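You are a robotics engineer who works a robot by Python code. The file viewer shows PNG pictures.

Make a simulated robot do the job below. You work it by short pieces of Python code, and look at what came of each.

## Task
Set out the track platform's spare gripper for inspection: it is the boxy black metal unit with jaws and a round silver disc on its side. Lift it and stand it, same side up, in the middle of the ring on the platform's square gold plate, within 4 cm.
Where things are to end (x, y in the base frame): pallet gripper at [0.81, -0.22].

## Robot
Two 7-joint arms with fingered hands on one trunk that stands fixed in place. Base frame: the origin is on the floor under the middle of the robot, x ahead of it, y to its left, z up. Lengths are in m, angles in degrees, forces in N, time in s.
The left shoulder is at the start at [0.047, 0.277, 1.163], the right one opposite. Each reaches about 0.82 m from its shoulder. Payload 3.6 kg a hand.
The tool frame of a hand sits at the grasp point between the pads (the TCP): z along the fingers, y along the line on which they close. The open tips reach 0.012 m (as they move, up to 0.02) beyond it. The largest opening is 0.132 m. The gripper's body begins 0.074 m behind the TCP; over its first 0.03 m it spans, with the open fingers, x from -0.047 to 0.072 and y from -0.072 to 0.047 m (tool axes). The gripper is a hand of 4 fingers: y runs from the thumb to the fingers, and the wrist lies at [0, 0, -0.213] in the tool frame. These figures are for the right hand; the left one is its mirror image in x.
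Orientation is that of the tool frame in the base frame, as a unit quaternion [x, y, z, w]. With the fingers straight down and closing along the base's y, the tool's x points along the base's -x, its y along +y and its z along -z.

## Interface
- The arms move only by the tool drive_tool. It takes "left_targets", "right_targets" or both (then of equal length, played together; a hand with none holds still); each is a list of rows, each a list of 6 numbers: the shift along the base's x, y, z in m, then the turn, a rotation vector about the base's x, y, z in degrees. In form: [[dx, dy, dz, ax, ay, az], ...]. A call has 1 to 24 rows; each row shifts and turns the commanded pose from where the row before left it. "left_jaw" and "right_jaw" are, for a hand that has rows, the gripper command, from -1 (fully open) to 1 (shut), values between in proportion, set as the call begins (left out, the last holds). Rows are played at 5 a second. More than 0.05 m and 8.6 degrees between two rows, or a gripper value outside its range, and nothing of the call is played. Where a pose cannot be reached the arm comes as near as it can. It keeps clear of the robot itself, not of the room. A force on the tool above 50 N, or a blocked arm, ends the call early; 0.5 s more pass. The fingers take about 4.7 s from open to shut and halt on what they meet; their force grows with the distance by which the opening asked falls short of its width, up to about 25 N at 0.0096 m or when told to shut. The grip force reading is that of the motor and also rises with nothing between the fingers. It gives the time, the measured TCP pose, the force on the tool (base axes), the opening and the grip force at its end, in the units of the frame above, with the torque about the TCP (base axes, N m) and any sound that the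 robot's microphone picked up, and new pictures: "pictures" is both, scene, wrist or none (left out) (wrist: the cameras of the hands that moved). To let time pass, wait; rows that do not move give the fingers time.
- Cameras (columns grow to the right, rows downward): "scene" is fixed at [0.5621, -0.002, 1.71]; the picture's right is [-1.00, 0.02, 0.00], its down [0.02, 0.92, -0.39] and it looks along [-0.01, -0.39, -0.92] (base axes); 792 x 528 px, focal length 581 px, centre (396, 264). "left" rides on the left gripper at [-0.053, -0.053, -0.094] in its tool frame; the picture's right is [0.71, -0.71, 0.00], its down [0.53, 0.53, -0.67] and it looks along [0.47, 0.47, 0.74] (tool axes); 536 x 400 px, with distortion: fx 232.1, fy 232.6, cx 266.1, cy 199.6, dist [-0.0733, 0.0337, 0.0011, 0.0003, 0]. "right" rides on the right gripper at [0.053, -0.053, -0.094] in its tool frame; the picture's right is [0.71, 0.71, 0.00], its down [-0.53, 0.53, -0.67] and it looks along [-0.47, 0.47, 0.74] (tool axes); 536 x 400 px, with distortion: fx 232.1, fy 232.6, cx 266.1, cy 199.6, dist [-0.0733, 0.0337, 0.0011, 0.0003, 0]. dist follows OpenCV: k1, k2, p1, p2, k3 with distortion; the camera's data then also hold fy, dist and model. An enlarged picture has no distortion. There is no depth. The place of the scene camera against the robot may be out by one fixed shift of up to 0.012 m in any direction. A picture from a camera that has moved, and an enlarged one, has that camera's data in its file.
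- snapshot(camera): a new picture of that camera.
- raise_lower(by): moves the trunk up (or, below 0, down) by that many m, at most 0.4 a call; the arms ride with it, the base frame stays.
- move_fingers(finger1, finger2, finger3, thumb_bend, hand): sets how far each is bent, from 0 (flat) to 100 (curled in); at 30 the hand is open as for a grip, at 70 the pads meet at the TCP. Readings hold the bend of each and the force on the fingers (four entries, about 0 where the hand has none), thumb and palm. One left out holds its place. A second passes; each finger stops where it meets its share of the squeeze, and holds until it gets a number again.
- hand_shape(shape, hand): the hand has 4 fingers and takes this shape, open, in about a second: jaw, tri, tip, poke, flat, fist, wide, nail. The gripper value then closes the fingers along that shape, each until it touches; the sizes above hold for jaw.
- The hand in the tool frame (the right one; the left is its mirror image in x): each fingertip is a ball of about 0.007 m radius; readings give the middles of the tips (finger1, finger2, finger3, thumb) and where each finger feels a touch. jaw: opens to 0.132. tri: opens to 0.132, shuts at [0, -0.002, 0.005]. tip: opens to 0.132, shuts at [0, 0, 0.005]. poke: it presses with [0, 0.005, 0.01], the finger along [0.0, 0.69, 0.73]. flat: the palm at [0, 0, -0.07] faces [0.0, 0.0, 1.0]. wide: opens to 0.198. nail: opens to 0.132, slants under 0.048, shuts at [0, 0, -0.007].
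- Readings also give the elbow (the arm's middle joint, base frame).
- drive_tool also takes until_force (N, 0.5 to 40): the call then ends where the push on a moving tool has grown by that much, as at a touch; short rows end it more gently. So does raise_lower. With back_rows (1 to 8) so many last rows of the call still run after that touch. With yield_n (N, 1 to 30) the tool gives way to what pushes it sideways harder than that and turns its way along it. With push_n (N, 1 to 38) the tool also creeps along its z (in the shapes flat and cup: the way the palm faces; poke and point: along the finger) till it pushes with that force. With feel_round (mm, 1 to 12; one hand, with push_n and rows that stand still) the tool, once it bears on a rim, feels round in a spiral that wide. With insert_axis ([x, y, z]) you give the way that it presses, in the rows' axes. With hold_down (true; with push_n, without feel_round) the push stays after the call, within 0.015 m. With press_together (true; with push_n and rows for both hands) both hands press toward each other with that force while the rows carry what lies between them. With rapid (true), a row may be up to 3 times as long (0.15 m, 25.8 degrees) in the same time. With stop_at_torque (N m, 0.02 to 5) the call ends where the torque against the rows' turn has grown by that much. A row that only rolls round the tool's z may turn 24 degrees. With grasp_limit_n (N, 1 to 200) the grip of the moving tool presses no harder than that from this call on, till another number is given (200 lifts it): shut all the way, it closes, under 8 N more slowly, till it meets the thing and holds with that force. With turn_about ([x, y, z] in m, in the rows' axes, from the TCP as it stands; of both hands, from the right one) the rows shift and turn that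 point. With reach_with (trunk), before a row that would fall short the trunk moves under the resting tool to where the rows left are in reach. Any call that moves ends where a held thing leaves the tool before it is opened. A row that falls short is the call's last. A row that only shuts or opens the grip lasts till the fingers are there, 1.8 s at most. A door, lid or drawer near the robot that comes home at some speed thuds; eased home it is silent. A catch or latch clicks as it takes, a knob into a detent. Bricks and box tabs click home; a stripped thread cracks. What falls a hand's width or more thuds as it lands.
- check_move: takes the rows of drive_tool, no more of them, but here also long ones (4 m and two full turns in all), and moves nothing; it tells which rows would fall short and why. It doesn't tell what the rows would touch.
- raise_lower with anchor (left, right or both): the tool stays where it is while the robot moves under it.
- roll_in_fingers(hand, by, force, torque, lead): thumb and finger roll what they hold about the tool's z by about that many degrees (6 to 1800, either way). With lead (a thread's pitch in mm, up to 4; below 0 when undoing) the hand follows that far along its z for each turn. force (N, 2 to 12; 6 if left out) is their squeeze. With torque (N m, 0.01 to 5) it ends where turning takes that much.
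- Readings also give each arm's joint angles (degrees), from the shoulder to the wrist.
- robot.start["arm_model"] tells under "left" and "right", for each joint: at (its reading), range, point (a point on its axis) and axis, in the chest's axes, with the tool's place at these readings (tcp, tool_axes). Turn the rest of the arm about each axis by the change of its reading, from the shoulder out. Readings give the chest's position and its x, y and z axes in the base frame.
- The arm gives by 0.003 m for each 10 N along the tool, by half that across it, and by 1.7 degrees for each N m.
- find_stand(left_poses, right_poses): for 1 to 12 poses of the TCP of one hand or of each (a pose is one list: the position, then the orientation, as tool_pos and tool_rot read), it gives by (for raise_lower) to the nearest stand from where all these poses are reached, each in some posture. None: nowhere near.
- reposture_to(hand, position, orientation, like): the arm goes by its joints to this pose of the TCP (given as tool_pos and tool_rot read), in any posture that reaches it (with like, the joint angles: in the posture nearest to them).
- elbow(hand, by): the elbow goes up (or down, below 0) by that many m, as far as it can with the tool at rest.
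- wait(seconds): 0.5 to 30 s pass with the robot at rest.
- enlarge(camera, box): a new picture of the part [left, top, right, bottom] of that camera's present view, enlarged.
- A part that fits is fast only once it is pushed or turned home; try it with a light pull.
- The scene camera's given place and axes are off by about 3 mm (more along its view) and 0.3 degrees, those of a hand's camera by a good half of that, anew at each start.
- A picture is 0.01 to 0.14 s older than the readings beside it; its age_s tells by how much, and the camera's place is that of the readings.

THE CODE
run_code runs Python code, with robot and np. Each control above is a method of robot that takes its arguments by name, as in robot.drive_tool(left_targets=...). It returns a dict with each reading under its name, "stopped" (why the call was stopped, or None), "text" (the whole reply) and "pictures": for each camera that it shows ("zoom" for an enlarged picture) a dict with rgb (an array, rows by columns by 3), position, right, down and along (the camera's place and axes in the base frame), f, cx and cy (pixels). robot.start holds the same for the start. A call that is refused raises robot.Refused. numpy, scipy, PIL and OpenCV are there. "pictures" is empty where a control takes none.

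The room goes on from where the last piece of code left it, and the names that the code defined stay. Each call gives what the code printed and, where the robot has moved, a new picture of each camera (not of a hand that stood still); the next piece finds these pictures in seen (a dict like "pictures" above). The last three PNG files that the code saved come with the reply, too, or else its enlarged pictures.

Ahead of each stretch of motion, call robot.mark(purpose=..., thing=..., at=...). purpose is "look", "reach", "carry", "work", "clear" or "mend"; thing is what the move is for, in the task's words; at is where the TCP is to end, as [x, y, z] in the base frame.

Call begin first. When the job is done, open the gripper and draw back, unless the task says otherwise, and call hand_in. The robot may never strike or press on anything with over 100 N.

Request:
begin()

```text
The code runs in /workdir/runs/start0.
time: 0.0
left_tool_pos: [0.4176, -0.0058, 0.923]
left_tool_rot: [0.0, 1.0, 0.001, 0.0]
left_ft_force: [-0.2, -0.4, 0.7]
left_wrist_torque: [-0.01, -0.01, 0.05]
left_width: 0.1319
left_grasp_force: 0.1
left_shape: jaw
left_bend: [30.0, 30.0, 30.0, 30.0]
left_finger forces: [0.0, 0.1, 0.1, 0.1, 0.1, 0.1]
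left_fingertips: [[-0.0731, -0.0008, 0.0057], [0.0006, 0.0726, 0.0047], [0.0739, 0.0, 0.005], [0.0002, -0.0732, 0.0048]]
left_joint angles: [82.9, 20.6, -68.6, 89.5, -97.5, 93.5, -6.3]
left_elbow: [0.3571, 0.2777, 1.1214]
right_tool_pos: [0.1525, -0.6252, 0.8679]
right_tool_rot: [0.0, 1.0, 0.0, 0.0]
right_ft_force: [1.0, 0.3, 1.4]
right_wrist_torque: [-0.01, -0.03, -0.01]
right_width: 0.1319
right_grasp_force: 0.1
right_shape: jaw
right_bend: [30.0, 30.0, 30.0, 30.0]
right_finger forces: [0.1, 0.1, 0.0, 0.0, 0.0, 0.0]
right_fingertips: [[0.0724, -0.0004, 0.005], [0.0003, 0.0721, 0.0052], [-0.0713, 0.0, 0.0051], [-0.0002, -0.0725, 0.0056]]
right_joint angles: [-52.3, 65.9, 44.1, 113.3, 79.3, -86.7, -98.0]
right_elbow: [-0.1286, -0.56, 1.1031]
trunk travel left (down, up): [-0.423, 0.253]
chest position: [0.0064, -0.0007, 1.1448]
chest axes: [[0.9996, -0.0005, -0.0299], [0.0005, 1.0, 0.0001], [0.0299, -0.0001, 0.9996]]
at 0 s; pictures: scene, right, left
```

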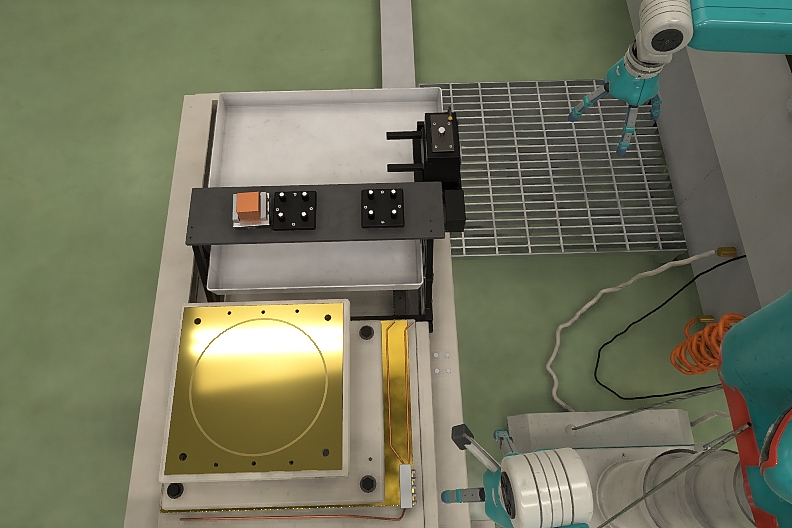

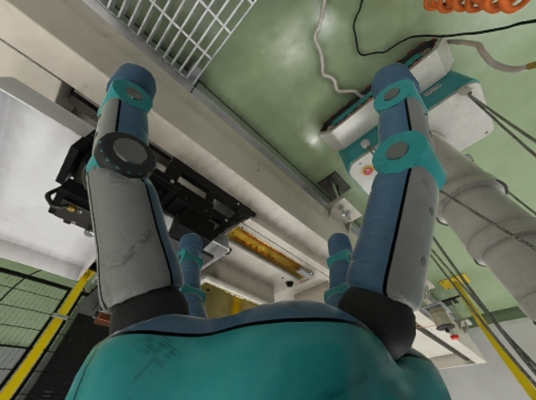

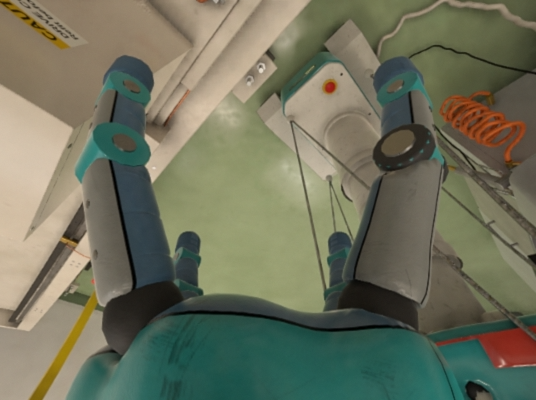

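```python
from PIL import Image
print(robot.start.keys())
for k,v in robot.start['pictures'].items():
    print(k,{a:b for a,b in v.items() if a!='rgb'})
z=robot.enlarge(camera='scene',box=[370,90,490,250])
Image.fromarray(z['pictures']['zoom']['rgb']).save('a.png')
print({a:b for a,b in z['pictures']['zoom'].items() if a!='rgb'}, z['pictures']['zoom']['rgb'].shape)
z2=robot.enlarge(camera='scene',box=[150,70,490,320])
Image.fromarray(z2['pictures']['zoom']['rgb']).save('b.png')
z3=robot.enlarge(camera='right',box=[0,100,270,320])
Image.fromarray(z3['pictures']['zoom']['rgb']).save('c.png')
print(robot.start['arm_model'])
```

```text
dict_keys(['stopped', 'text', 'time', 'left_tool_pos', 'left_tool_rot', 'left_ft_force', 'left_wrist_torque', 'left_width', 'left_grasp_force', 'left_shape', 'left_bend', 'left_finger forces', 'left_fingertips', 'left_joint angles', 'left_elbow', 'right_tool_pos', 'right_tool_rot', 'right_ft_force', 'right_wrist_torque', 'right_width', 'right_grasp_force', 'right_shape', 'right_bend', 'right_finger forces', 'right_fingertips', 'right_joint angles', 'right_elbow', 'trunk travel left (down, up)', 'chest position', 'chest axes', 'pictures', 'arm_model'])
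scene {'position': array([ 0.5621, -0.002 ,  1.71  ]), 'right': array([-0.9997,  0.0228,  0.    ]), 'down': array([ 0.021 ,  0.9196, -0.3922]), 'along': array([-0.0089, -0.3921, -0.9199]), 'f': 581.0, 'cx': 396.0, 'cy': 264.0, 'age_s': 0.107}
right {'position': array([ 0.0976, -0.6786,  0.9608]), 'right': array([-0.7076,  0.7066,  0.0011]), 'down': array([0.5261, 0.5258, 0.6683]), 'along': array([ 0.4717,  0.4735, -0.7439]), 'f': 232.1, 'cx': 266.1, 'cy': 199.6, 'fy': 232.6, 'dist': array([-0.0733,  0.0337,  0.0011,  0.0003,  0.    ]), 'model': 'radial', 'age_s': 0.097}
left {'position': array([ 0.4718, -0.0592,  1.015 ]), 'right': array([-0.7073, -0.7069, -0.0009]), 'down': array([-0.5259,  0.5254,  0.669 ]), 'along': array([-0.4723,  0.4737, -0.7434]), 'f': 232.1, 'cx': 266.1, 'cy': 199.6, 'fy': 232.6, 'dist': array([-0.0733,  0.0337,  0.0011,  0.0003,  0.    ]), 'model': 'radial', 'age_s': 0.096}
{'position': array([ 0.5621, -0.002 ,  1.71  ]), 'right': array([-0.9997,  0.0228,  0.    ]), 'down': array([ 0.021 ,  0.9196, -0.3922]), 'along': array([-0.0089, -0.3921, -0.9199]), 'f': 1917.5, 'cx': 283.8, 'cy': 574.2, 'age_s': 0.107} (528, 792, 3)
{'left': {'at': [82.86, 20.56, -68.62, 89.51, -97.51, 93.46, -6.3], 'range': [[-66.0, 170.0], [-23.0, 147.0], [-147.0, 147.0], [2.0, 144.0], [-164.0, 164.0], [-115.0, 115.0], [-172.0, 172.0]], 'point': [[0.0193, 0.2146, 0.0015], [0.0392, 0.2775, 0.0183], [0.1319, 0.2862, 0.0089], [0.3512, 0.2775, -0.0112], [0.39, 0.189, -0.0083], [0.4112, -0.0053, 0.0042], [0.4128, -0.0053, -0.0508]], 'axis': [[0.0002, -0.9554, -0.2955], [0.1237, -0.2932, 0.948], [-0.9906, -0.0929, 0.1005], [-0.0938, -0.0739, -0.9928], [-0.1081, 0.9921, -0.0636], [0.9935, 0.1102, 0.0295], [-0.0297, 0.0, 0.9996]], 'slides': [False, False, False, False, False, False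, False], 'tcp': [0.4175, -0.0053, -0.2086], 'tool_axes': [[-0.9996, -0.0004, -0.0297], [-0.0004, 1.0, 0.0], [0.0297, 0.0, -0.9996]]}, 'right': {'at': [-52.29, 65.94, 44.06, 113.26, 79.27, -86.66, -98.02], 'range': [[-66.0, 170.0], [-23.0, 147.0], [-147.0, 147.0], [2.0, 144.0], [-164.0, 164.0], [-115.0, 115.0], [-172.0, 172.0]], 'point': [[0.0193, -0.2145, 0.0015], [0.0034, -0.2802, 0.0089], [-0.0454, -0.3586, -0.0063], [-0.1344, -0.5564, -0.045], [-0.0474, -0.5976, -0.0532], [0.1465, -0.6249, -0.0588], [0.1481, -0.6249, -0.1138]], 'axis': [[-0.0002, -0.9553, 0.2956], [-0.6122, 0.2338, 0.7554], [-0.5215, -0.8375, -0.1634], [0.0014, -0.1923, 0.9813], [0.9898, -0.1393, -0.0287], [-0.1395, -0.9902, -0.0042], [0.0299, 0.0, -0.9996]], 'slides': [False, False, False, False, False, False, False], 'tcp': [0.1529, -0.6249, -0.2716], 'tool_axes': [[-0.9996, -0.0001, -0.0299], [-0.0001, 1.0, 0.0], [0.0299, 0.0, -0.9996]]}}
at 0 s; pictures: a.png, b.png, c.png
```

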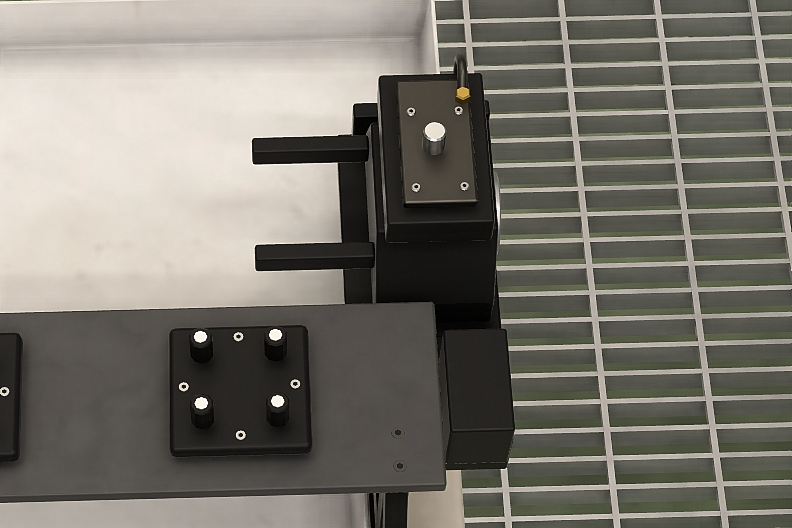

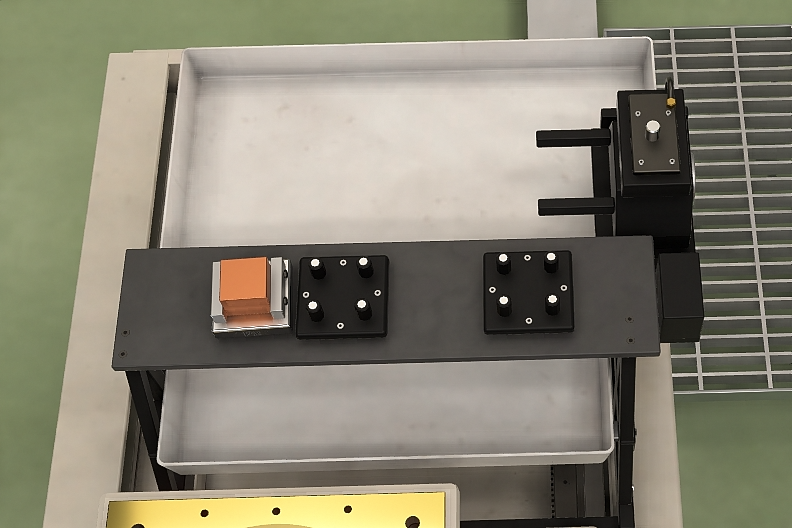

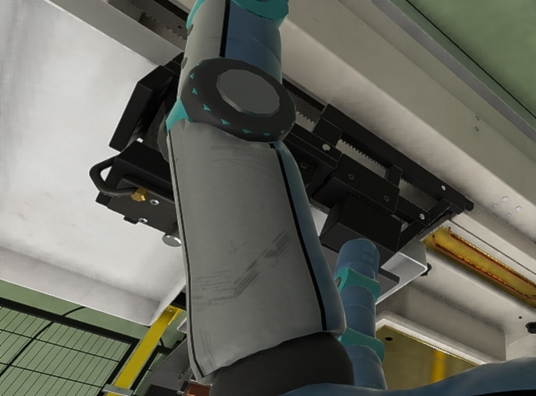

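```python
def zoom(cam,box,name,gain=None):
    z=robot.enlarge(camera=cam,box=box)['pictures']['zoom']
    im=z['rgb']
    if gain:
        im=(255*(im/255.)**gain).astype(np.uint8)
    Image.fromarray(im).save(name)
    print(name,im.shape,z['f'],z['cx'],z['cy'])
    return z
zs=zoom('scene',[365,100,497,188],'a.png',0.5)
zr=zoom('right',[30,120,130,240],'b.png',0.55)
zr2=zoom('right',[130,130,270,270],'c.png',0.55)
```

```text
a.png (528, 792, 3) 3486.3 186.0 984.0
b.png (396, 536, 3) 735.9 879.0 263.4
c.png (396, 536, 3) 639.5 455.3 197.0
at 0 s; pictures: a.png, b.png, c.png
```

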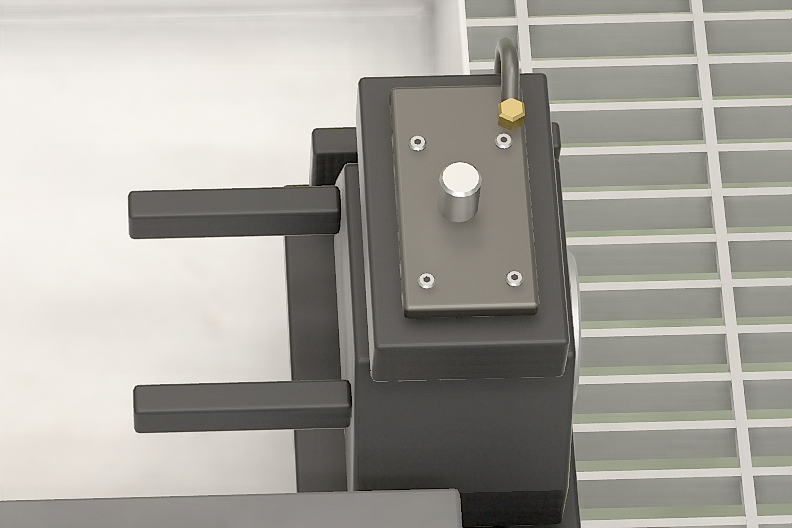

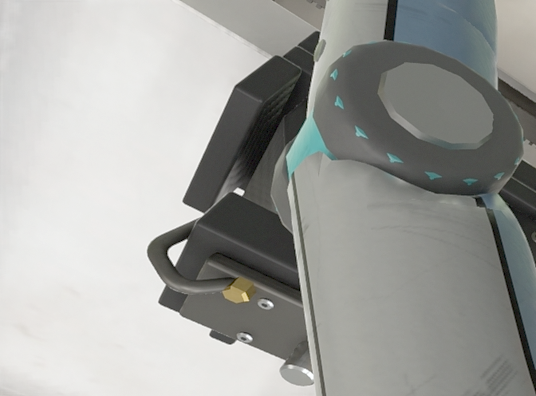

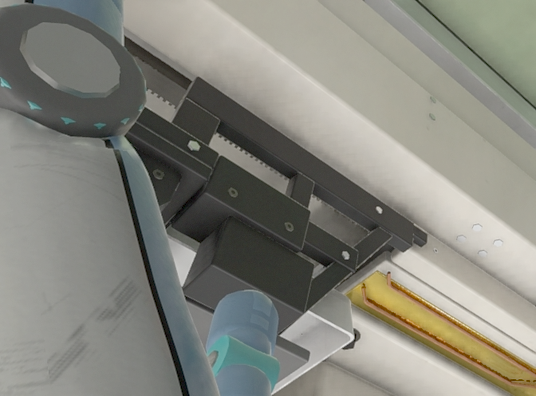

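```python
import cv2
def ray(p,u,v):
    if 'dist' in p and p['dist'] is not None:
        K=np.array([[p['f'],0,p['cx']],[0,p.get('fy',p['f']),p['cy']],[0,0,1]])
        x,y=cv2.undistortPoints(np.array([[[u,v]]],float),K,np.array(p['dist'],float))[0,0]
    else:
        x=(u-p['cx'])/p['f']; y=(v-p['cy'])/p.get('fy',p['f'])
    d=np.array(p['along'])+x*np.array(p['right'])+y*np.array(p['down'])
    return np.array(p['position'],float),d/np.linalg.norm(d)
def tri(*rays):
    A=np.zeros((3,3));b=np.zeros(3)
    for o,d in rays:
        M=np.eye(3)-np.outer(d,d);A+=M;b+=M@o
    X=np.linalg.solve(A,b)
    return X.round(4),[round(float(np.linalg.norm(np.cross(X-o,d))),4) for o,d in rays]
def onz(p,u,v,z):
    o,d=ray(p,u,v); return (o+d*(z-o[2])/d[2]).round(4)
def onax(p,u,v,ax,val):
    o,d=ray(p,u,v); return (o+d*(val-o[ax])/d[ax]).round(4)
def proj(p,X):
    r=np.array(X)-p['position']
    c=np.array([r@p['right'],r@p['down'],r@p['along']])
    if 'dist' in p and p['dist'] is not None:
        K=np.array([[p['f'],0,p['cx']],[0,p.get('fy',p['f']),p['cy']],[0,0,1]])
        return cv2.projectPoints(c[None],np.zeros(3),np.zeros(3),K,np.array(p['dist'],float))[0][0,0]
    return np.array([p['cx']+p['f']*c[0]/c[2],p['cy']+p.get('fy',p['f'])*c[1]/c[2]])
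print({a:b for a,b in zr.items() if a!='rgb'})
print('nut',tri(ray(zs,511,109),ray(zr,236,294)))
print('screw -x',tri(ray(zs,503.5,141),ray(zr,265,304)))
print('screw +x',tri(ray(zs,417.5,143),ray(zr,244,337)))
print('pin',tri(ray(zs,460,179),ray(zr,297,375)))
S=robot.start['pictures']['scene'];R0=robot.start['pictures']['right'];L0=robot.start['pictures']['left']
print('dots',tri(ray(S,436,355),ray(zr2,461,240)),tri(ray(S,447,355),ray(zr2,477,227)),tri(ray(S,448,371),ray(zr2,498,243)),tri(ray(S,436.5,371),ray(zr2,481,254)))
zg=zoom('scene',[140,280,470,528],'a.png')
zq=zoom('right',[200,200,340,320],'b.png',0.8)
zl=zoom('left',[0,0,300,330],'c.png',0.8)
```

```text
{'position': array([ 0.0976, -0.6786,  0.9608]), 'right': array([-0.7076,  0.7066,  0.0011]), 'down': array([0.5261, 0.5258, 0.6683]), 'along': array([ 0.4717,  0.4735, -0.7439]), 'f': 735.9, 'cx': 879.0, 'cy': 263.4, 'age_s': 0.097}
nut (array([ 0.435 , -0.7207,  0.7481]), [0.0068, 0.0068])
screw -x (array([ 0.4378, -0.7107,  0.7448]), [0.0065, 0.0065])
screw +x (array([ 0.4667, -0.7106,  0.7448]), [0.0063, 0.0063])
pin (array([ 0.4546, -0.6855,  0.7588]), [0.0065, 0.0065])
dots (array([ 0.4624, -0.3122,  0.459 ]), [0.0062, 0.0062]) (array([ 0.4377, -0.3123,  0.4561]), [0.0065, 0.0065]) (array([ 0.4378, -0.2771,  0.4565]), [0.0061, 0.0061]) (array([ 0.4633, -0.2777,  0.457 ]), [0.0057, 0.0057])
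a.png (528, 792, 3) 1237.1 589.7 -34.1
b.png (396, 536, 3) 750.0 255.1 -1.2
c.png (396, 536, 3) 268.2 326.0 240.5
at 0 s; pictures: a.png, b.png, c.png
```

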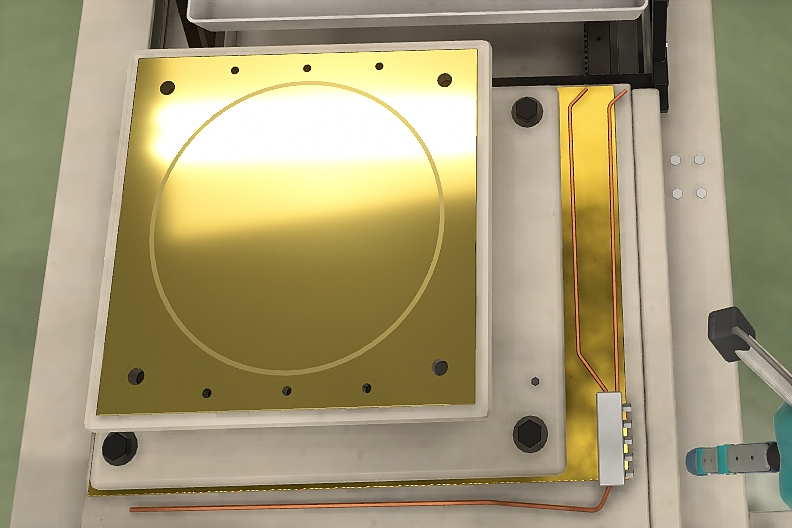

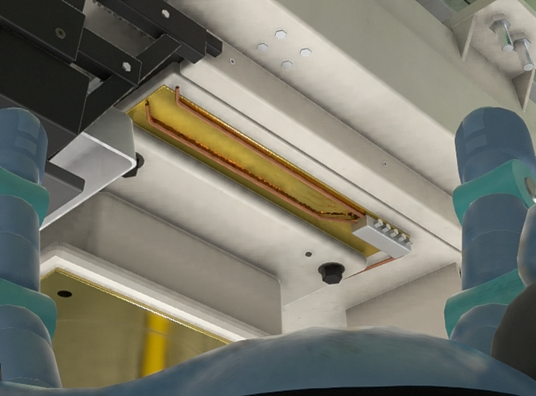

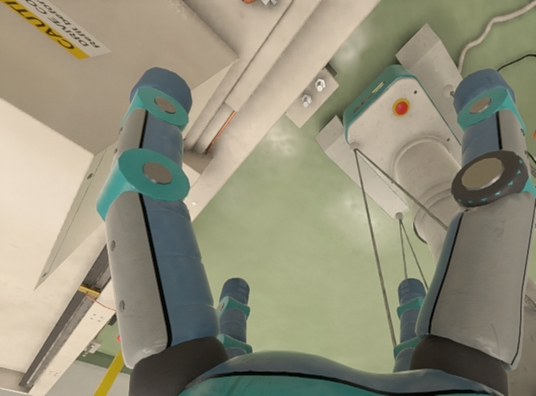

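```python
from scipy.spatial.transform import Rotation as Rot
from PIL import ImageDraw
def tips(r,h):
    R=Rot.from_quat(r[h+'_tool_rot']);return R.apply(np.array(r[h+'_fingertips']))+np.array(r[h+'_tool_pos'])
def annot(p,pts,name,rad=0.007,gain=None):
    im=p['rgb']
    if gain: im=(255*(im/255.)**gain).astype(np.uint8)
    im=Image.fromarray(im);d=ImageDraw.Draw(im)
    for X in pts:
        u,v=proj(p,X);rr=p['f']*rad/((np.array(X)-p['position'])@p['along'])
        rr=abs(rr);d.ellipse([u-rr,v-rr,u+rr,v+rr],outline=(255,0,0));print(np.round(X,4),round(u,1),round(v,1),round(rr,1))
    im.save(name)
za=robot.enlarge(camera='scene',box=[550,75,682,163])['pictures']['zoom']
annot(za,tips(robot.start,'right'),'a.png')
zb=robot.enlarge(camera='scene',box=[420,420,552,508])['pictures']['zoom']
annot(zb,tips(robot.start,'left'),'b.png')
print('plate hole',tri(ray(zg,444.5,80),ray(zq,64,294)))
print('plate corner',tri(ray(zg,477,49),ray(zq,55,268)))
print('hex',tri(ray(zg,535,381),ray(zq,308,254)))
```

```text
[ 0.0801 -0.6256  0.8629] 661.8 281.6 23.7
[ 0.1522 -0.5531  0.8627] 462.0 495.2 24.4
[ 0.2238 -0.6252  0.8628] 176.1 292.1 23.8
[ 0.1527 -0.6977  0.8623] 374.6 91.3 23.1
[ 0.4907 -0.0066  0.9173] 195.6 518.2 33.4
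[0.417  0.0668 0.9184] 583.7 903.7 34.7
[ 0.3437 -0.0058  0.918 ] 895.5 505.0 33.3
[ 0.4174 -0.079   0.9181] 511.5 150.1 32.1
plate hole (array([ 0.6821, -0.3447,  0.6373]), [0.006, 0.006])
plate corner (array([ 0.6534, -0.3748,  0.6346]), [0.0058, 0.0058])
hex (array([ 0.6053, -0.0936,  0.5285]), [0.0055, 0.0055])
at 0 s; pictures: a.png, b.png
```

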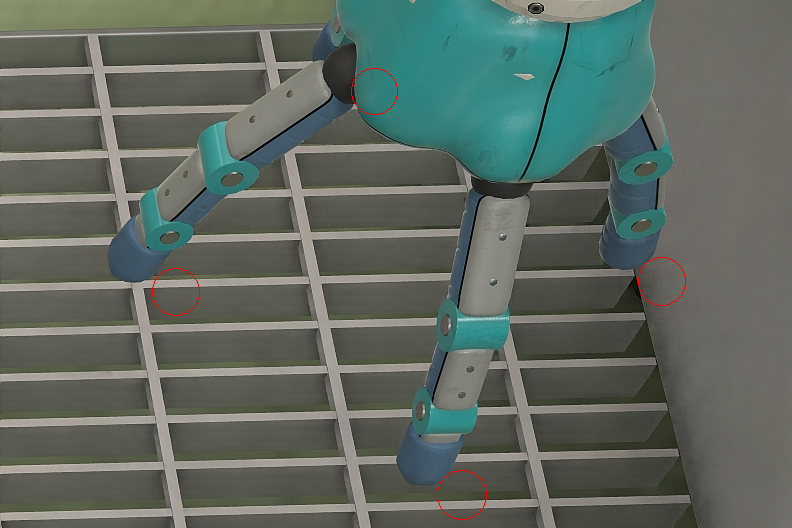

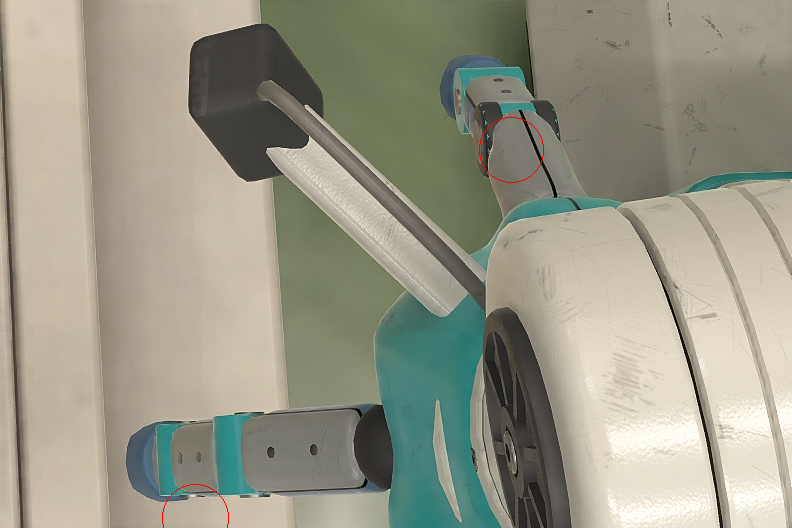

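```python
from scipy.optimize import least_squares
def corr(p,q):
    p=dict(p);R=Rot.from_rotvec(q[3:6])
    p['position']=np.array(p['position'])+q[:3]
    for k in('right','down','along'):p[k]=R.apply(p[k])
    return p
tr=np.array([[0.0795,-0.6252,0.8629],[0.1525,-0.5522,0.8629],[0.2255,-0.6252,0.8629]])
tl=np.array([[0.4906,-0.0058,0.918],[0.4176,-0.0788,0.918]])
known=[(za,tr[0],(624,245)),(za,tr[1],(421,461)),(za,tr[2],(133,258)),(zb,tl[0],(160,461)),(zb,tl[1],(474,88))]
pairs=[(zs,(511,109),zr,(236,294)),(zs,(503.5,141),zr,(265,304)),(zs,(417.5,143),zr,(244,337)),(zs,(460,179),zr,(297,375)),
(zg,(444.5,80),zq,(64,294)),(zg,(477,49),zq,(55,268)),(zg,(535,381),zq,(308,254)),
(zg,(675.5,160),zq,(262,47)),(zg,(699.5,159.5),zq,(280,34)),(zg,(701,193),zq,(305,53)),(zg,(677.5,194),zq,(286,66))]
def res(q):
    r=[]
    for p,X,uv in known:
        o,d=ray(corr(p,q[:6]),*uv);r+=list(np.cross(X-o,d)/0.001)
    for a,ua,b,ub in pairs:
        o1,d1=ray(corr(a,q[:6]),*ua);o2,d2=ray(corr(b,q[6:]),*ub)
        n=np.cross(d1,d2);r.append((o1-o2)@n/np.linalg.norm(n)/0.001)
    r+=list(q[:3]/0.008)+list(q[3:6]/0.004)+list(q[6:9]/0.0015)+list(q[9:]/0.003)
    return r
s=least_squares(res,np.zeros(12),x_scale=0.01);q=s.x;print(q.round(4),s.cost)
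QS=q[:6];QR=q[6:]
for a,ua,b,ub in pairs: print(tri(ray(corr(a,QS),*ua),ray(corr(b,QR),*ub)))
cs=corr(zs,QS);cr=corr(zr,QR);cg=corr(zg,QS);cr2=corr(zr2,QR);cq=corr(zq,QR);CS=corr(S,QS)
print('ring',[onz(cg,297,224,z) for z in (0.63,0.635,0.64)])
print('top corners')
for uv in [(359,77),(547,73),(569,342),(371,349)]:print(onz(cs,*uv,0.738))
print('corner tri',tri(ray(cs,547,73),ray(cr,197,224)),tri(ray(cs,359,77),ray(cr,159,301)))
print('plate corner tri',tri(ray(cs,522,86),ray(cr,209,263)),tri(ray(cs,391,89),ray(cr,180,315)))
```

```text
[-0.007   0.0116  0.0012  0.0007 -0.0005 -0.0037 -0.0011 -0.0009  0.0015
  0.0003  0.0013  0.0018] 5.616246720705294
(array([ 0.4271, -0.7155,  0.7488]), [0.0004, 0.0004])
(array([ 0.4301, -0.7055,  0.7454]), [0.0001, 0.0001])
(array([ 0.4589, -0.7056,  0.7452]), [0.0001, 0.0001])
(array([ 0.447 , -0.6807,  0.7588]), [0.0002, 0.0002])
(array([ 0.6785, -0.3388,  0.6351]), [0.0001, 0.0001])
(array([ 0.6497, -0.369 ,  0.6324]), [0.0003, 0.0003])
(array([ 0.6029, -0.0849,  0.5253]), [0.0002, 0.0002])
(array([ 0.4584, -0.3049,  0.4519]), [0.0001, 0.0001])
(array([ 0.4337, -0.305 ,  0.4517]), [0.0002, 0.0002])
(array([ 0.4341, -0.2696,  0.4525]), [0.0001, 0.0001])
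(array([ 0.4588, -0.2695,  0.4532]), [0.0006, 0.0006])
ring [array([ 0.8052, -0.2124,  0.63  ]), array([ 0.8041, -0.2114,  0.635 ]), array([ 0.8029, -0.2104,  0.64  ])]
top corners
[ 0.4768 -0.7388  0.738 ]
[ 0.4125 -0.7388  0.738 ]
[ 0.4126 -0.6305  0.738 ]
[ 0.4778 -0.6295  0.738 ]
corner tri (array([ 0.4125, -0.7392,  0.7374]), [0.0001, 0.0001]) (array([ 0.4764, -0.7402,  0.7353]), [0.0006, 0.0006])
plate corner tri (array([ 0.4223, -0.7287,  0.7442]), [0.0001, 0.0001]) (array([ 0.4665, -0.7294,  0.7431]), [0.0002, 0.0002])
at 0 s; pictures: none, as the robot has not moved
```

```python
for uv in [(372,380),(566,376),(356,491),(566,490),(566,524),(574,528)]:
    print(uv,[onax(cs,*uv,1,y) for y in(-0.63,-0.635,-0.64)])
print('jaws')
for z in(0.70,0.68,0.66,0.64):
    print(z,[onz(cs,*uv,z) for uv in[(129,191),(129,212),(134,385),(134,404),(340,187),(343,163),(313,128),(559,123)]])
print('disc',[onax(cs,*uv,0,0.407) for uv in [(572,252),(580,320),(576,400)]])
print('disc r',[onax(cr,*uv,0,0.407) for uv in [(284,118),(272,190),(291,232)]])
print('end stop',tri(ray(cs,559,123),ray(cr,237,86)),tri(ray(cs,313,128),ray(cr,183,201)))
zs2=corr(zoom('scene',[400,150,490,260],'a.png',0.45),QS)
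zs3=corr(zoom('scene',[170,160,350,310],'b.png',0.6),QS)
zr3=corr(zoom('right',[60,270,150,350],'c.png',0.6),QR)
for yaw in (0,45,90,135,180,-45,-90,-135):
    qq=(Rot.from_euler('z',yaw,degrees=True)*Rot.from_quat([0,1,0,0])).as_quat().tolist()
    r=robot.find_stand(right_poses=[[0.445,-0.684,0.70]+qq,[0.445,-0.684,0.88]+qq,[0.805,-0.215,0.72]+qq,[0.805,-0.215,0.85]+qq])
    print(yaw,r['text'])
```

```text
(372, 380) [array([ 0.4765, -0.63  ,  0.7187]), array([ 0.4759, -0.635 ,  0.711 ]), array([ 0.4753, -0.64  ,  0.7032])]
(566, 376) [array([ 0.4116, -0.63  ,  0.7184]), array([ 0.4105, -0.635 ,  0.7107]), array([ 0.4094, -0.64  ,  0.7029])]
(356, 491) [array([ 0.4787, -0.63  ,  0.6477]), array([ 0.4781, -0.635 ,  0.6394]), array([ 0.4775, -0.64  ,  0.6311])]
(566, 490) [array([ 0.4043, -0.63  ,  0.6451]), array([ 0.4031, -0.635 ,  0.6368]), array([ 0.4019, -0.64  ,  0.6284])]
(566, 524) [array([ 0.402 , -0.63  ,  0.6216]), array([ 0.4008, -0.635 ,  0.613 ]), array([ 0.3996, -0.64  ,  0.6045])]
(574, 528) [array([ 0.3988, -0.63  ,  0.6186]), array([ 0.3975, -0.635 ,  0.6101]), array([ 0.3963, -0.64  ,  0.6015])]
jaws
0.7 [array([ 0.5562, -0.7216,  0.7   ]), array([ 0.5563, -0.7128,  0.7   ]), array([ 0.5561, -0.6422,  0.7   ]), array([ 0.5562, -0.6347,  0.7   ]), array([ 0.4825, -0.7213,  0.7   ]), array([ 0.481 , -0.7314,  0.7   ]), array([ 0.4909, -0.7466,  0.7   ]), array([ 0.4042, -0.7464,  0.7   ])]
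0.68 [array([ 0.5562, -0.7361,  0.68  ]), array([ 0.5564, -0.7271,  0.68  ]), array([ 0.5561, -0.6551,  0.68  ]), array([ 0.5562, -0.6474,  0.68  ]), array([ 0.481 , -0.7358,  0.68  ]), array([ 0.4795, -0.7461,  0.68  ]), array([ 0.4896, -0.7615,  0.68  ]), array([ 0.4012, -0.7613,  0.68  ])]
0.66 [array([ 0.5562, -0.7506,  0.66  ]), array([ 0.5564, -0.7414,  0.66  ]), array([ 0.5561, -0.668 ,  0.66  ]), array([ 0.5563, -0.6602,  0.66  ]), array([ 0.4796, -0.7503,  0.66  ]), array([ 0.4781, -0.7607,  0.66  ]), array([ 0.4884, -0.7765,  0.66  ]), array([ 0.3982, -0.7763,  0.66  ])]
0.64 [array([ 0.5562, -0.765 ,  0.64  ]), array([ 0.5564, -0.7557,  0.64  ]), array([ 0.5561, -0.6809,  0.64  ]), array([ 0.5563, -0.6729,  0.64  ]), array([ 0.4782, -0.7647,  0.64  ]), array([ 0.4766, -0.7754,  0.64  ]), array([ 0.4871, -0.7914,  0.64  ]), array([ 0.3952, -0.7912,  0.64  ])]
disc [array([ 0.407 , -0.6755,  0.724 ]), array([ 0.407 , -0.6448,  0.7291]), array([ 0.407 , -0.6289,  0.7052])]
disc r [array([ 0.407 , -0.7455,  0.672 ]), array([ 0.407 , -0.729 ,  0.7105]), array([ 0.407 , -0.7136,  0.7251])]
end stop (array([ 0.4005, -0.7643,  0.6756]), [0.0002, 0.0002]) (array([ 0.4892, -0.7648,  0.6748]), [0.0005, 0.0005])
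a.png (528, 792, 3) 2789.0 160.8 547.2
b.png (528, 792, 3) 2045.3 874.7 366.1
c.png (396, 536, 3) 1092.4 1052.2 -337.7
0 by: None
45 by: None
90 by: None
135 by: None
180 by: None
-45 by: None
-90 by: None
-135 by: None
at 0 s; pictures: scene, a.png, b.png, c.png
```

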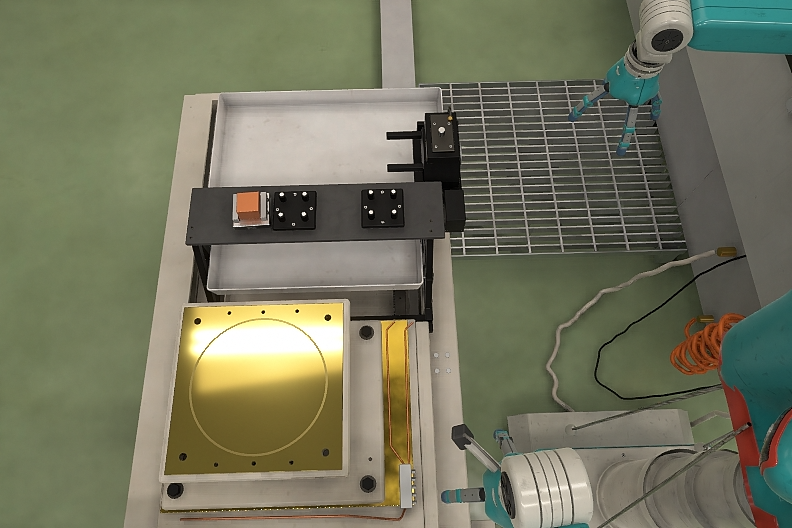

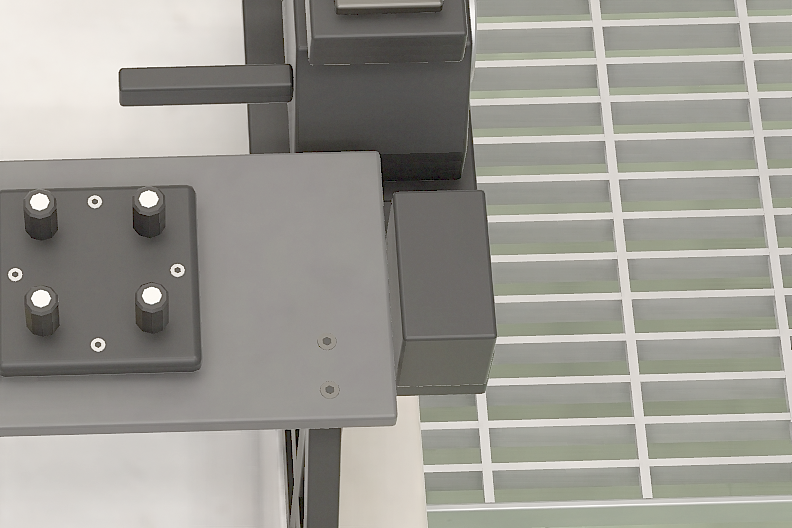

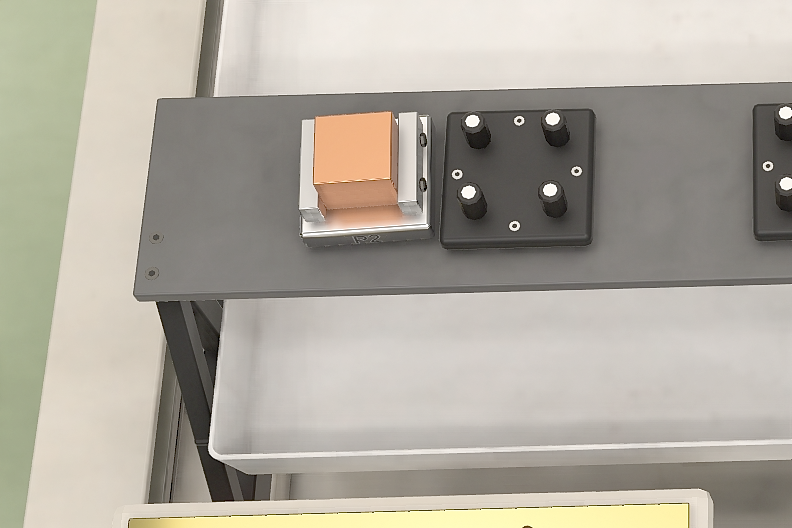

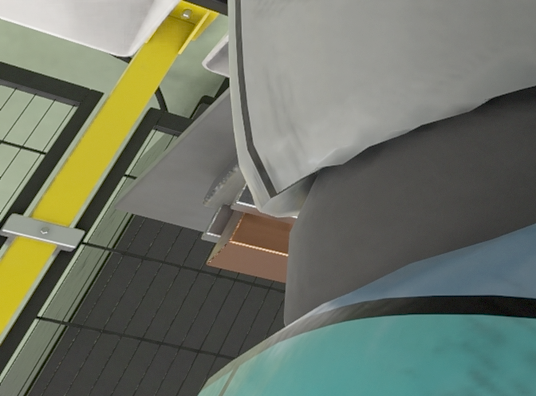

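```python
print('shelf corner',tri(ray(zs3,157,98),ray(zr3,112,208)))
print('cube',tri(ray(zs3,314,116),ray(zr3,208,264)),tri(ray(zs3,391,112),ray(zr3,228,242)))
print('box',tri(ray(zs2,486,191),ray(cr2,212,264)),tri(ray(zs2,496,337),ray(cr2,305,311)),tri(ray(zs2,394,193),ray(cr2,183,289)))
print('shelf near corner',tri(ray(zs2,397,416),ray(cr2,309,360)))
def Q(yaw,tilt=0,az=0):
    # yaw about z, then lean the fingers toward azimuth az
    ax=np.array([np.sin(np.radians(az)),-np.cos(np.radians(az)),0])
    return (Rot.from_rotvec(ax*np.radians(tilt))*Rot.from_euler('z',yaw,degrees=True)*Rot.from_quat([0,1,0,0]))
print(Q(0,20).apply([0,0,1]))
for P in([0.445,-0.684,0.70],[0.445,-0.684,0.88],[0.805,-0.215,0.72],[0.805,-0.215,0.85],[0.78,-0.215,0.72],[0.78,-0.215,0.80],[0.76,-0.215,0.72]):
    print(P,[ (t,robot.find_stand(right_poses=[P+Q(0,t).as_quat().tolist()])['text']) for t in(0,10,20,30)])
```

```text
shelf corner (array([ 0.9479, -0.5967,  0.7006]), [0.0, 0.0])
cube (array([ 0.8435, -0.5547,  0.7467]), [0.0008, 0.0008]) (array([ 0.8026, -0.5573,  0.7467]), [0.0003, 0.0003])
box (array([ 0.4047, -0.578 ,  0.7003]), [0.0001, 0.0001]) (array([ 0.4048, -0.5101,  0.6985]), [0.0005, 0.0005]) (array([ 0.4423, -0.5783,  0.6981]), [0.0009, 0.0009])
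shelf near corner (array([ 0.4474, -0.4751,  0.6994]), [0.0005, 0.0005])
[ 0.34202014  0.         -0.93969262]
[0.445, -0.684, 0.7] [(0, 'by: -0.3'), (10, 'by: -0.3'), (20, 'by: -0.3'), (30, 'by: -0.3')]
[0.445, -0.684, 0.88] [(0, 'by: None'), (10, 'by: -0.1'), (20, 'by: -0.1'), (30, 'by: -0.1')]
[0.805, -0.215, 0.72] [(0, 'by: None'), (10, 'by: None'), (20, 'by: None'), (30, 'by: None')]
[0.805, -0.215, 0.85] [(0, 'by: None'), (10, 'by: None'), (20, 'by: None'), (30, 'by: None')]
[0.78, -0.215, 0.72] [(0, 'by: None'), (10, 'by: None'), (20, 'by: None'), (30, 'by: None')]
[0.78, -0.215, 0.8] [(0, 'by: None'), (10, 'by: None'), (20, 'by: None'), (30, 'by: None')]
[0.76, -0.215, 0.72] [(0, 'by: None'), (10, 'by: None'), (20, 'by: None'), (30, 'by: None')]
at 0 s; pictures: scene
```

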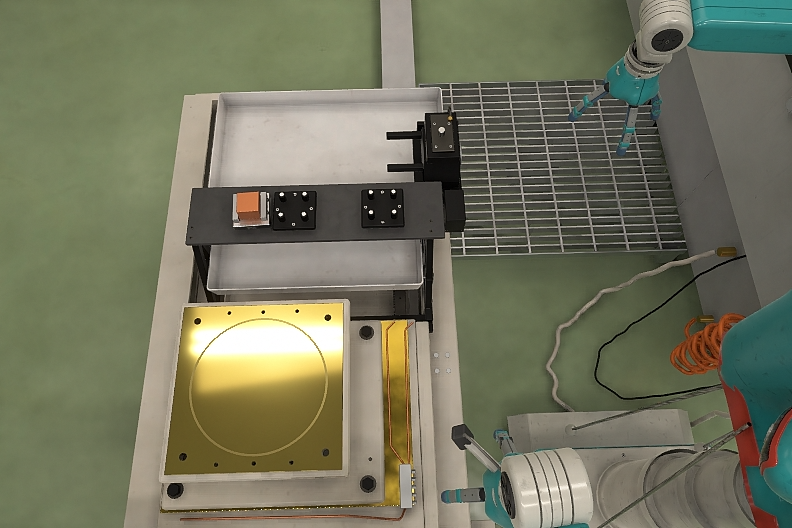

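```python
for P in([0.80,-0.215,0.72],[0.79,-0.215,0.72],[0.775,-0.215,0.72],[0.76,-0.215,0.72],[0.72,-0.215,0.72]):
    print(P,[ (t,robot.find_stand(right_poses=[P+Q(0,t).as_quat().tolist()])['text'][4:]) for t in(30,40,45,50,55,60,70,80,90)])
for P in([0.445,-0.684,0.70],[0.445,-0.684,0.85]):
  for az in (0,-45,-90):
    print(P,az,[ (t,robot.find_stand(right_poses=[P+Q(0,t,az).as_quat().tolist()])['text'][4:]) for t in(30,40,45,50,55,60,70,80,90)])
```

```text
[0.8, -0.215, 0.72] [(30, 'None'), (40, 'None'), (45, '-0.4'), (50, '-0.4'), (55, '-0.4'), (60, '-0.4'), (70, '-0.4'), (80, '-0.4'), (90, '-0.4')]
[0.79, -0.215, 0.72] [(30, 'None'), (40, 'None'), (45, '-0.4'), (50, '-0.4'), (55, '-0.4'), (60, '-0.4'), (70, '-0.4'), (80, '-0.4'), (90, '-0.4')]
[0.775, -0.215, 0.72] [(30, 'None'), (40, '-0.4'), (45, '-0.4'), (50, '-0.4'), (55, '-0.4'), (60, '-0.4'), (70, '-0.4'), (80, '-0.4'), (90, '-0.4')]
[0.76, -0.215, 0.72] [(30, 'None'), (40, '-0.4'), (45, '-0.4'), (50, '-0.4'), (55, '-0.4'), (60, '-0.4'), (70, '-0.4'), (80, '-0.4'), (90, '-0.4')]
[0.72, -0.215, 0.72] [(30, '-0.4'), (40, '-0.4'), (45, '-0.4'), (50, '-0.4'), (55, '-0.3'), (60, '-0.3'), (70, '-0.3'), (80, '-0.3'), (90, '-0.3')]
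[0.445, -0.684, 0.7] 0 [(30, '-0.3'), (40, '-0.3'), (45, '-0.3'), (50, '-0.2'), (55, '-0.2'), (60, '-0.2'), (70, '-0.3'), (80, '-0.3'), (90, '-0.3')]
[0.445, -0.684, 0.7] -45 [(30, '-0.2'), (40, '-0.2'), (45, '-0.1'), (50, '-0.1'), (55, '-0.1'), (60, '-0.1'), (70, '-0.1'), (80, '-0.2'), (90, '-0.2')]
[0.445, -0.684, 0.7] -90 [(30, '-0.3'), (40, '-0.3'), (45, '-0.3'), (50, '-0.2'), (55, '-0.2'), (60, '-0.2'), (70, '-0.3'), (80, '-0.3'), (90, '-0.3')]
[0.445, -0.684, 0.85] 0 [(30, '-0.2'), (40, '-0.2'), (45, '-0.2'), (50, '-0.1'), (55, '-0.1'), (60, '-0.1'), (70, '-0.1'), (80, '-0.1'), (90, '-0.2')]
[0.445, -0.684, 0.85] -45 [(30, '-0.1'), (40, '0.0'), (45, '0.0'), (50, '0.0'), (55, '0.0'), (60, '0.0'), (70, '0.0'), (80, '0.0'), (90, '0.0')]
[0.445, -0.684, 0.85] -90 [(30, '-0.2'), (40, '-0.2'), (45, '-0.2'), (50, '-0.2'), (55, '-0.2'), (60, '-0.1'), (70, '-0.2'), (80, '-0.2'), (90, '-0.2')]
at 0 s; pictures: scene
```

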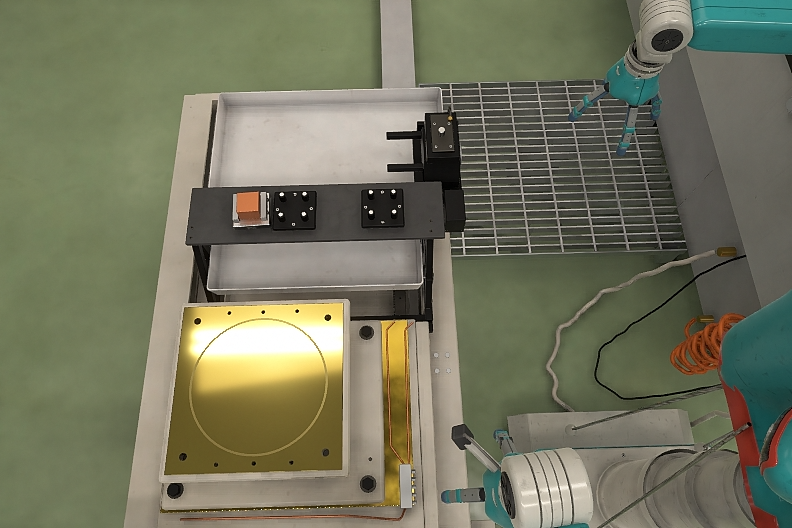

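```python
ca=corr(za,QS)
T=np.array(robot.start['right_tool_pos'])
for n,uv,dy in [('base',(345,72),0),('prox start',(318,85),0),('kn1',(232,178),0.011),('kn2',(169,237),0.010),('tip',(133,258),0)]:
    X=onax(ca,*uv,1,-0.6252+dy);print(n,'r',round(X[0]-T[0],4),'z',round(T[2]-X[2],4))
for n,uv,dy in [('kn1',(646,166),0.011),('kn2',(641,225),0.010),('tip',(624,245),0)]:
    X=onax(ca,*uv,1,-0.6252+dy);print(n,'r',round(X[0]-T[0],4),'z',round(T[2]-X[2],4))
print('cable',tri(ray(cs,507,45),ray(cr,155,250)),tri(ray(cs,510,65),ray(cr,175,283)))
print('wall',onz(CS,690,250,0),onz(CS,705,315,0))
zl1=zoom('left',[0,0,200,150],'a.png')
zl2=zoom('left',[0,120,200,340],'b.png')
zr4=corr(zoom('right',[330,230,536,400],'c.png'),QR)
```

```text
base r 0.037 z -0.075
prox start r 0.0428 z -0.0699
kn1 r 0.0606 z -0.0444
kn2 r 0.0703 z -0.017
tip r 0.0729 z 0.0059
kn1 r -0.0562 z -0.0457
kn2 r -0.0665 z -0.0177
tip r -0.0729 z 0.0048
cable (array([ 0.4265, -0.7447,  0.746 ]), [0.0001, 0.0001]) (array([ 0.4273, -0.7316,  0.754 ]), [0.0012, 0.0012])
wall [-0.4147 -0.742   0.    ] [-0.4115 -0.5219  0.    ]
a.png (396, 536, 3) 581.7 697.6 520.7
b.png (396, 536, 3) 402.5 489.2 143.3
c.png (396, 536, 3) 519.5 -95.6 -68.3
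at 0 s; pictures: a.png, b.png, c.png
```

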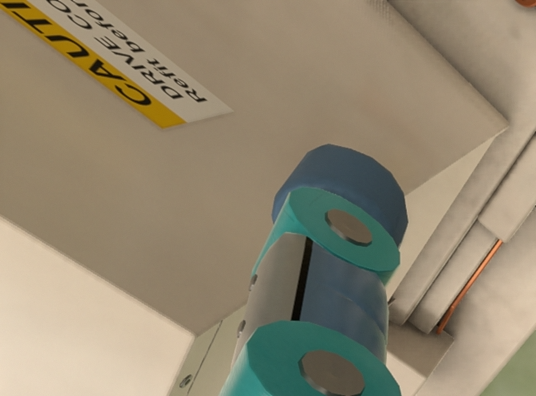

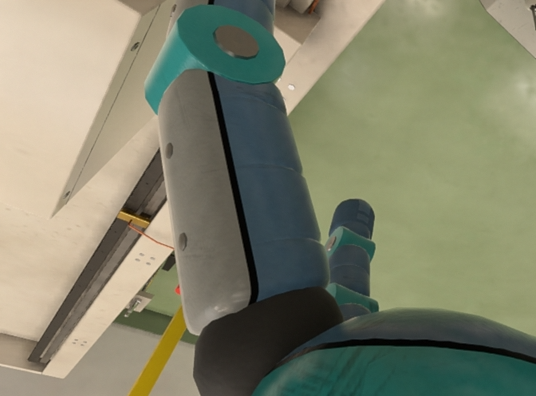

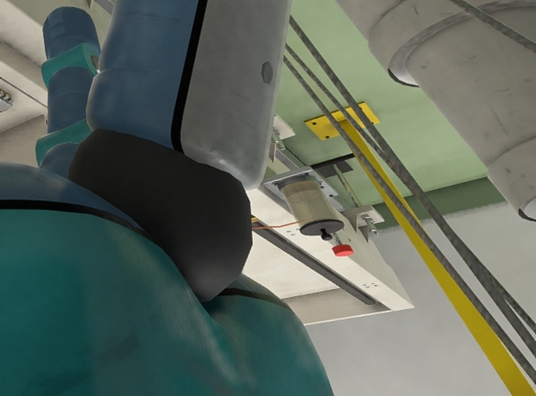

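```python
for z in(0.48,0.5,0.525):
    B=onz(zl1,510,125,z);print(B,onax(zl1,195,335,0,B[0]),onax(zl1,195,335,1,B[1]))
    Tt=onax(zl1,195,335,1,B[1]);print('  far top',onz(zl2,52,218,Tt[2]))
print('rail end',onz(zl1,440,332,0.47),onz(zl1,455,340,0.455))
print('carriage corner',tri(ray(cg,657,90),ray(cq,200,58)),tri(ray(cg,614,85),ray(cq,164,83)))
AM=robot.start['arm_model']
def fk(h,qdeg):
    m=AM[h];R=np.eye(3);t=np.zeros(3);pts=[]
    for i in range(7):
        p=np.array(m['point'][i]);a=np.array(m['axis'][i]);a=a/np.linalg.norm(a)
        pts.append(R@p+t)
        Ri=Rot.from_rotvec(a*np.radians(qdeg[i]-m['at'][i])).as_matrix()
        t=t+R@(p-Ri@p);R=R@Ri
    return R@np.array(m['tcp'])+t,R@np.array(m['tool_axes']).T,np.array(pts)
print(fk('right',AM['right']['at'])[:2])
# option B: fingers lean toward -y at the pick, toward +x at the place
for tilt in(40,45,50):
  for yaw in(0,90,180,-90):
    Rp=Q(yaw,tilt,-90);Rq=Rot.from_euler('z',90,degrees=True)*Rp
    a=[0.445,-0.675,0.712]+Rp.as_quat().tolist();a2=[0.445,-0.675,0.86]+Rp.as_quat().tolist()
    b=[0.79,-0.215,0.73]+Rq.as_quat().tolist();b2=[0.77,-0.215,0.80]+Rq.as_quat().tolist()
    print(tilt,yaw,[robot.find_stand(right_poses=p)['text'][4:] for p in([a],[a2],[b],[b2],[a,a2,b,b2])])
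```

```text
[0.5225 0.0945 0.48  ] [0.5225 0.0923 0.8569] [0.5232 0.0945 0.8547]
  far top [0.5232 0.288  0.8547]
[0.5206 0.0888 0.5   ] [0.5206 0.0867 0.8629] [0.5213 0.0888 0.8606]
  far top [0.5213 0.2752 0.8606]
[0.5182 0.0816 0.525 ] [0.5182 0.0795 0.8703] [0.5189 0.0816 0.8681]
  far top [0.5189 0.259  0.8681]
rail end [0.4783 0.2907 0.47  ] [0.4636 0.2973 0.455 ]
carriage corner (array([ 0.4765, -0.367 ,  0.4963]), [0.0005, 0.0005]) (array([ 0.5203, -0.3716,  0.5015]), [0.0007, 0.0007])
(array([ 0.1529, -0.6249, -0.2716]), array([[-9.996e-01, -1.000e-04,  2.990e-02],
       [-1.000e-04,  1.000e+00,  0.000e+00],
       [-2.990e-02,  0.000e+00, -9.996e-01]]))
40 0 ['-0.2', '-0.2', 'None', 'None', 'None']
40 90 ['-0.2', '-0.2', 'None', 'None', 'None']
40 180 ['-0.2', '-0.2', 'None', 'None', 'None']
40 -90 ['-0.2', '-0.2', 'None', 'None', 'None']
45 0 ['-0.2', '-0.2', '-0.4', '-0.3', '-0.4']
45 90 ['-0.2', '-0.2', '-0.4', '-0.3', '-0.4']
45 180 ['-0.2', '-0.2', '-0.4', '-0.3', '-0.4']
45 -90 ['-0.2', '-0.2', '-0.4', '-0.3', '-0.4']
50 0 ['-0.2', '-0.1', '-0.4', '-0.4', '-0.4']
50 90 ['-0.2', '-0.1', '-0.4', '-0.4', '-0.4']
50 180 ['-0.2', '-0.1', '-0.4', '-0.4', '-0.4']
50 -90 ['-0.2', '-0.1', '-0.4', '-0.4', '-0.4']
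at 0 s; pictures: scene
```

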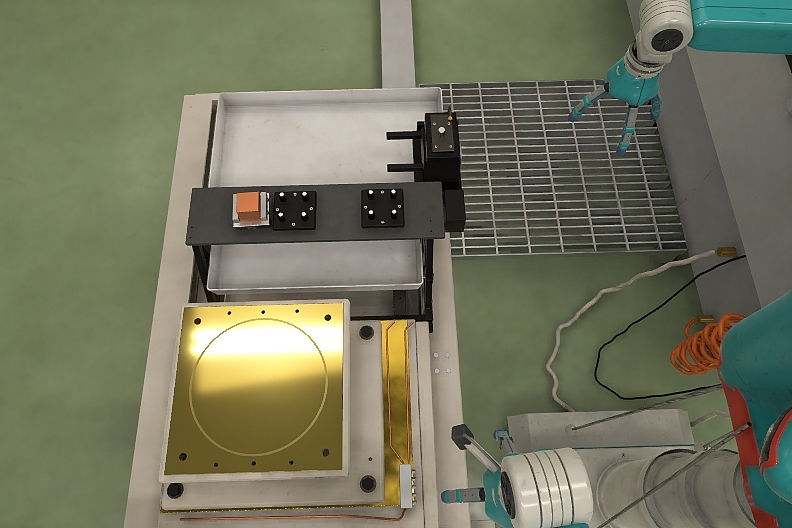

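```python
qh=Q(0,90).as_quat().tolist()
for z in(1.25,1.16,1.06,0.96,0.86,0.76,0.66,0.56):
    lo,hi=0.6,1.1;last=None
    for i in range(8):
        m=(lo+hi)/2;t=robot.find_stand(right_poses=[[m,-0.277,z]+qh])['text'][4:]
        if t=='None':hi=m
        else:lo=m;last=t
    print(z,round(lo,3),last)
for x in(0.60,0.62,0.64,0.66):
    r=robot.check_move(right_targets=[[0.3,0.2,0.08,0,0,0],[x-0.4525,0.148,0,0,0,0]]);print(x,r['text'])
```

```text
1.25 0.789 0.1
1.16 0.795 0.0
1.06 0.815 -0.2
0.96 0.844 -0.4
0.86 0.873 -0.4
0.76 0.883 -0.4
0.66 0.875 -0.4
0.56 0.85 -0.4
0.6 every row is in reach
right fingertips at the last pose, as now bent (base frame): [[0.527, -0.277, 0.944], [0.599, -0.205, 0.944], [0.671, -0.277, 0.944], [0.599, -0.35, 0.944]]
0.62 every row is in reach
right fingertips at the last pose, as now bent (base frame): [[0.547, -0.277, 0.944], [0.619, -0.205, 0.944], [0.691, -0.277, 0.944], [0.619, -0.35, 0.944]]
0.64 every row is in reach
right fingertips at the last pose, as now bent (base frame): [[0.567, -0.277, 0.944], [0.639, -0.205, 0.944], [0.711, -0.277, 0.944], [0.639, -0.35, 0.944]]
0.66 right hand would fall short: row 2 (row 2: the arm is stretched; short by 0.01 m and 0.0 degrees; no clear posture reaches the last pose from here; it does with the tool turned by [0.0, -15.0, 0.0] degrees about the base axes; with reach_with the robot looks for a place from which the rows are in reach)
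right fingertips at the last pose, as now bent (base frame): [[0.587, -0.277, 0.944], [0.659, -0.205, 0.944], [0.731, -0.277, 0.944], [0.659, -0.35, 0.944]]
at 0 s; pictures: scene
```

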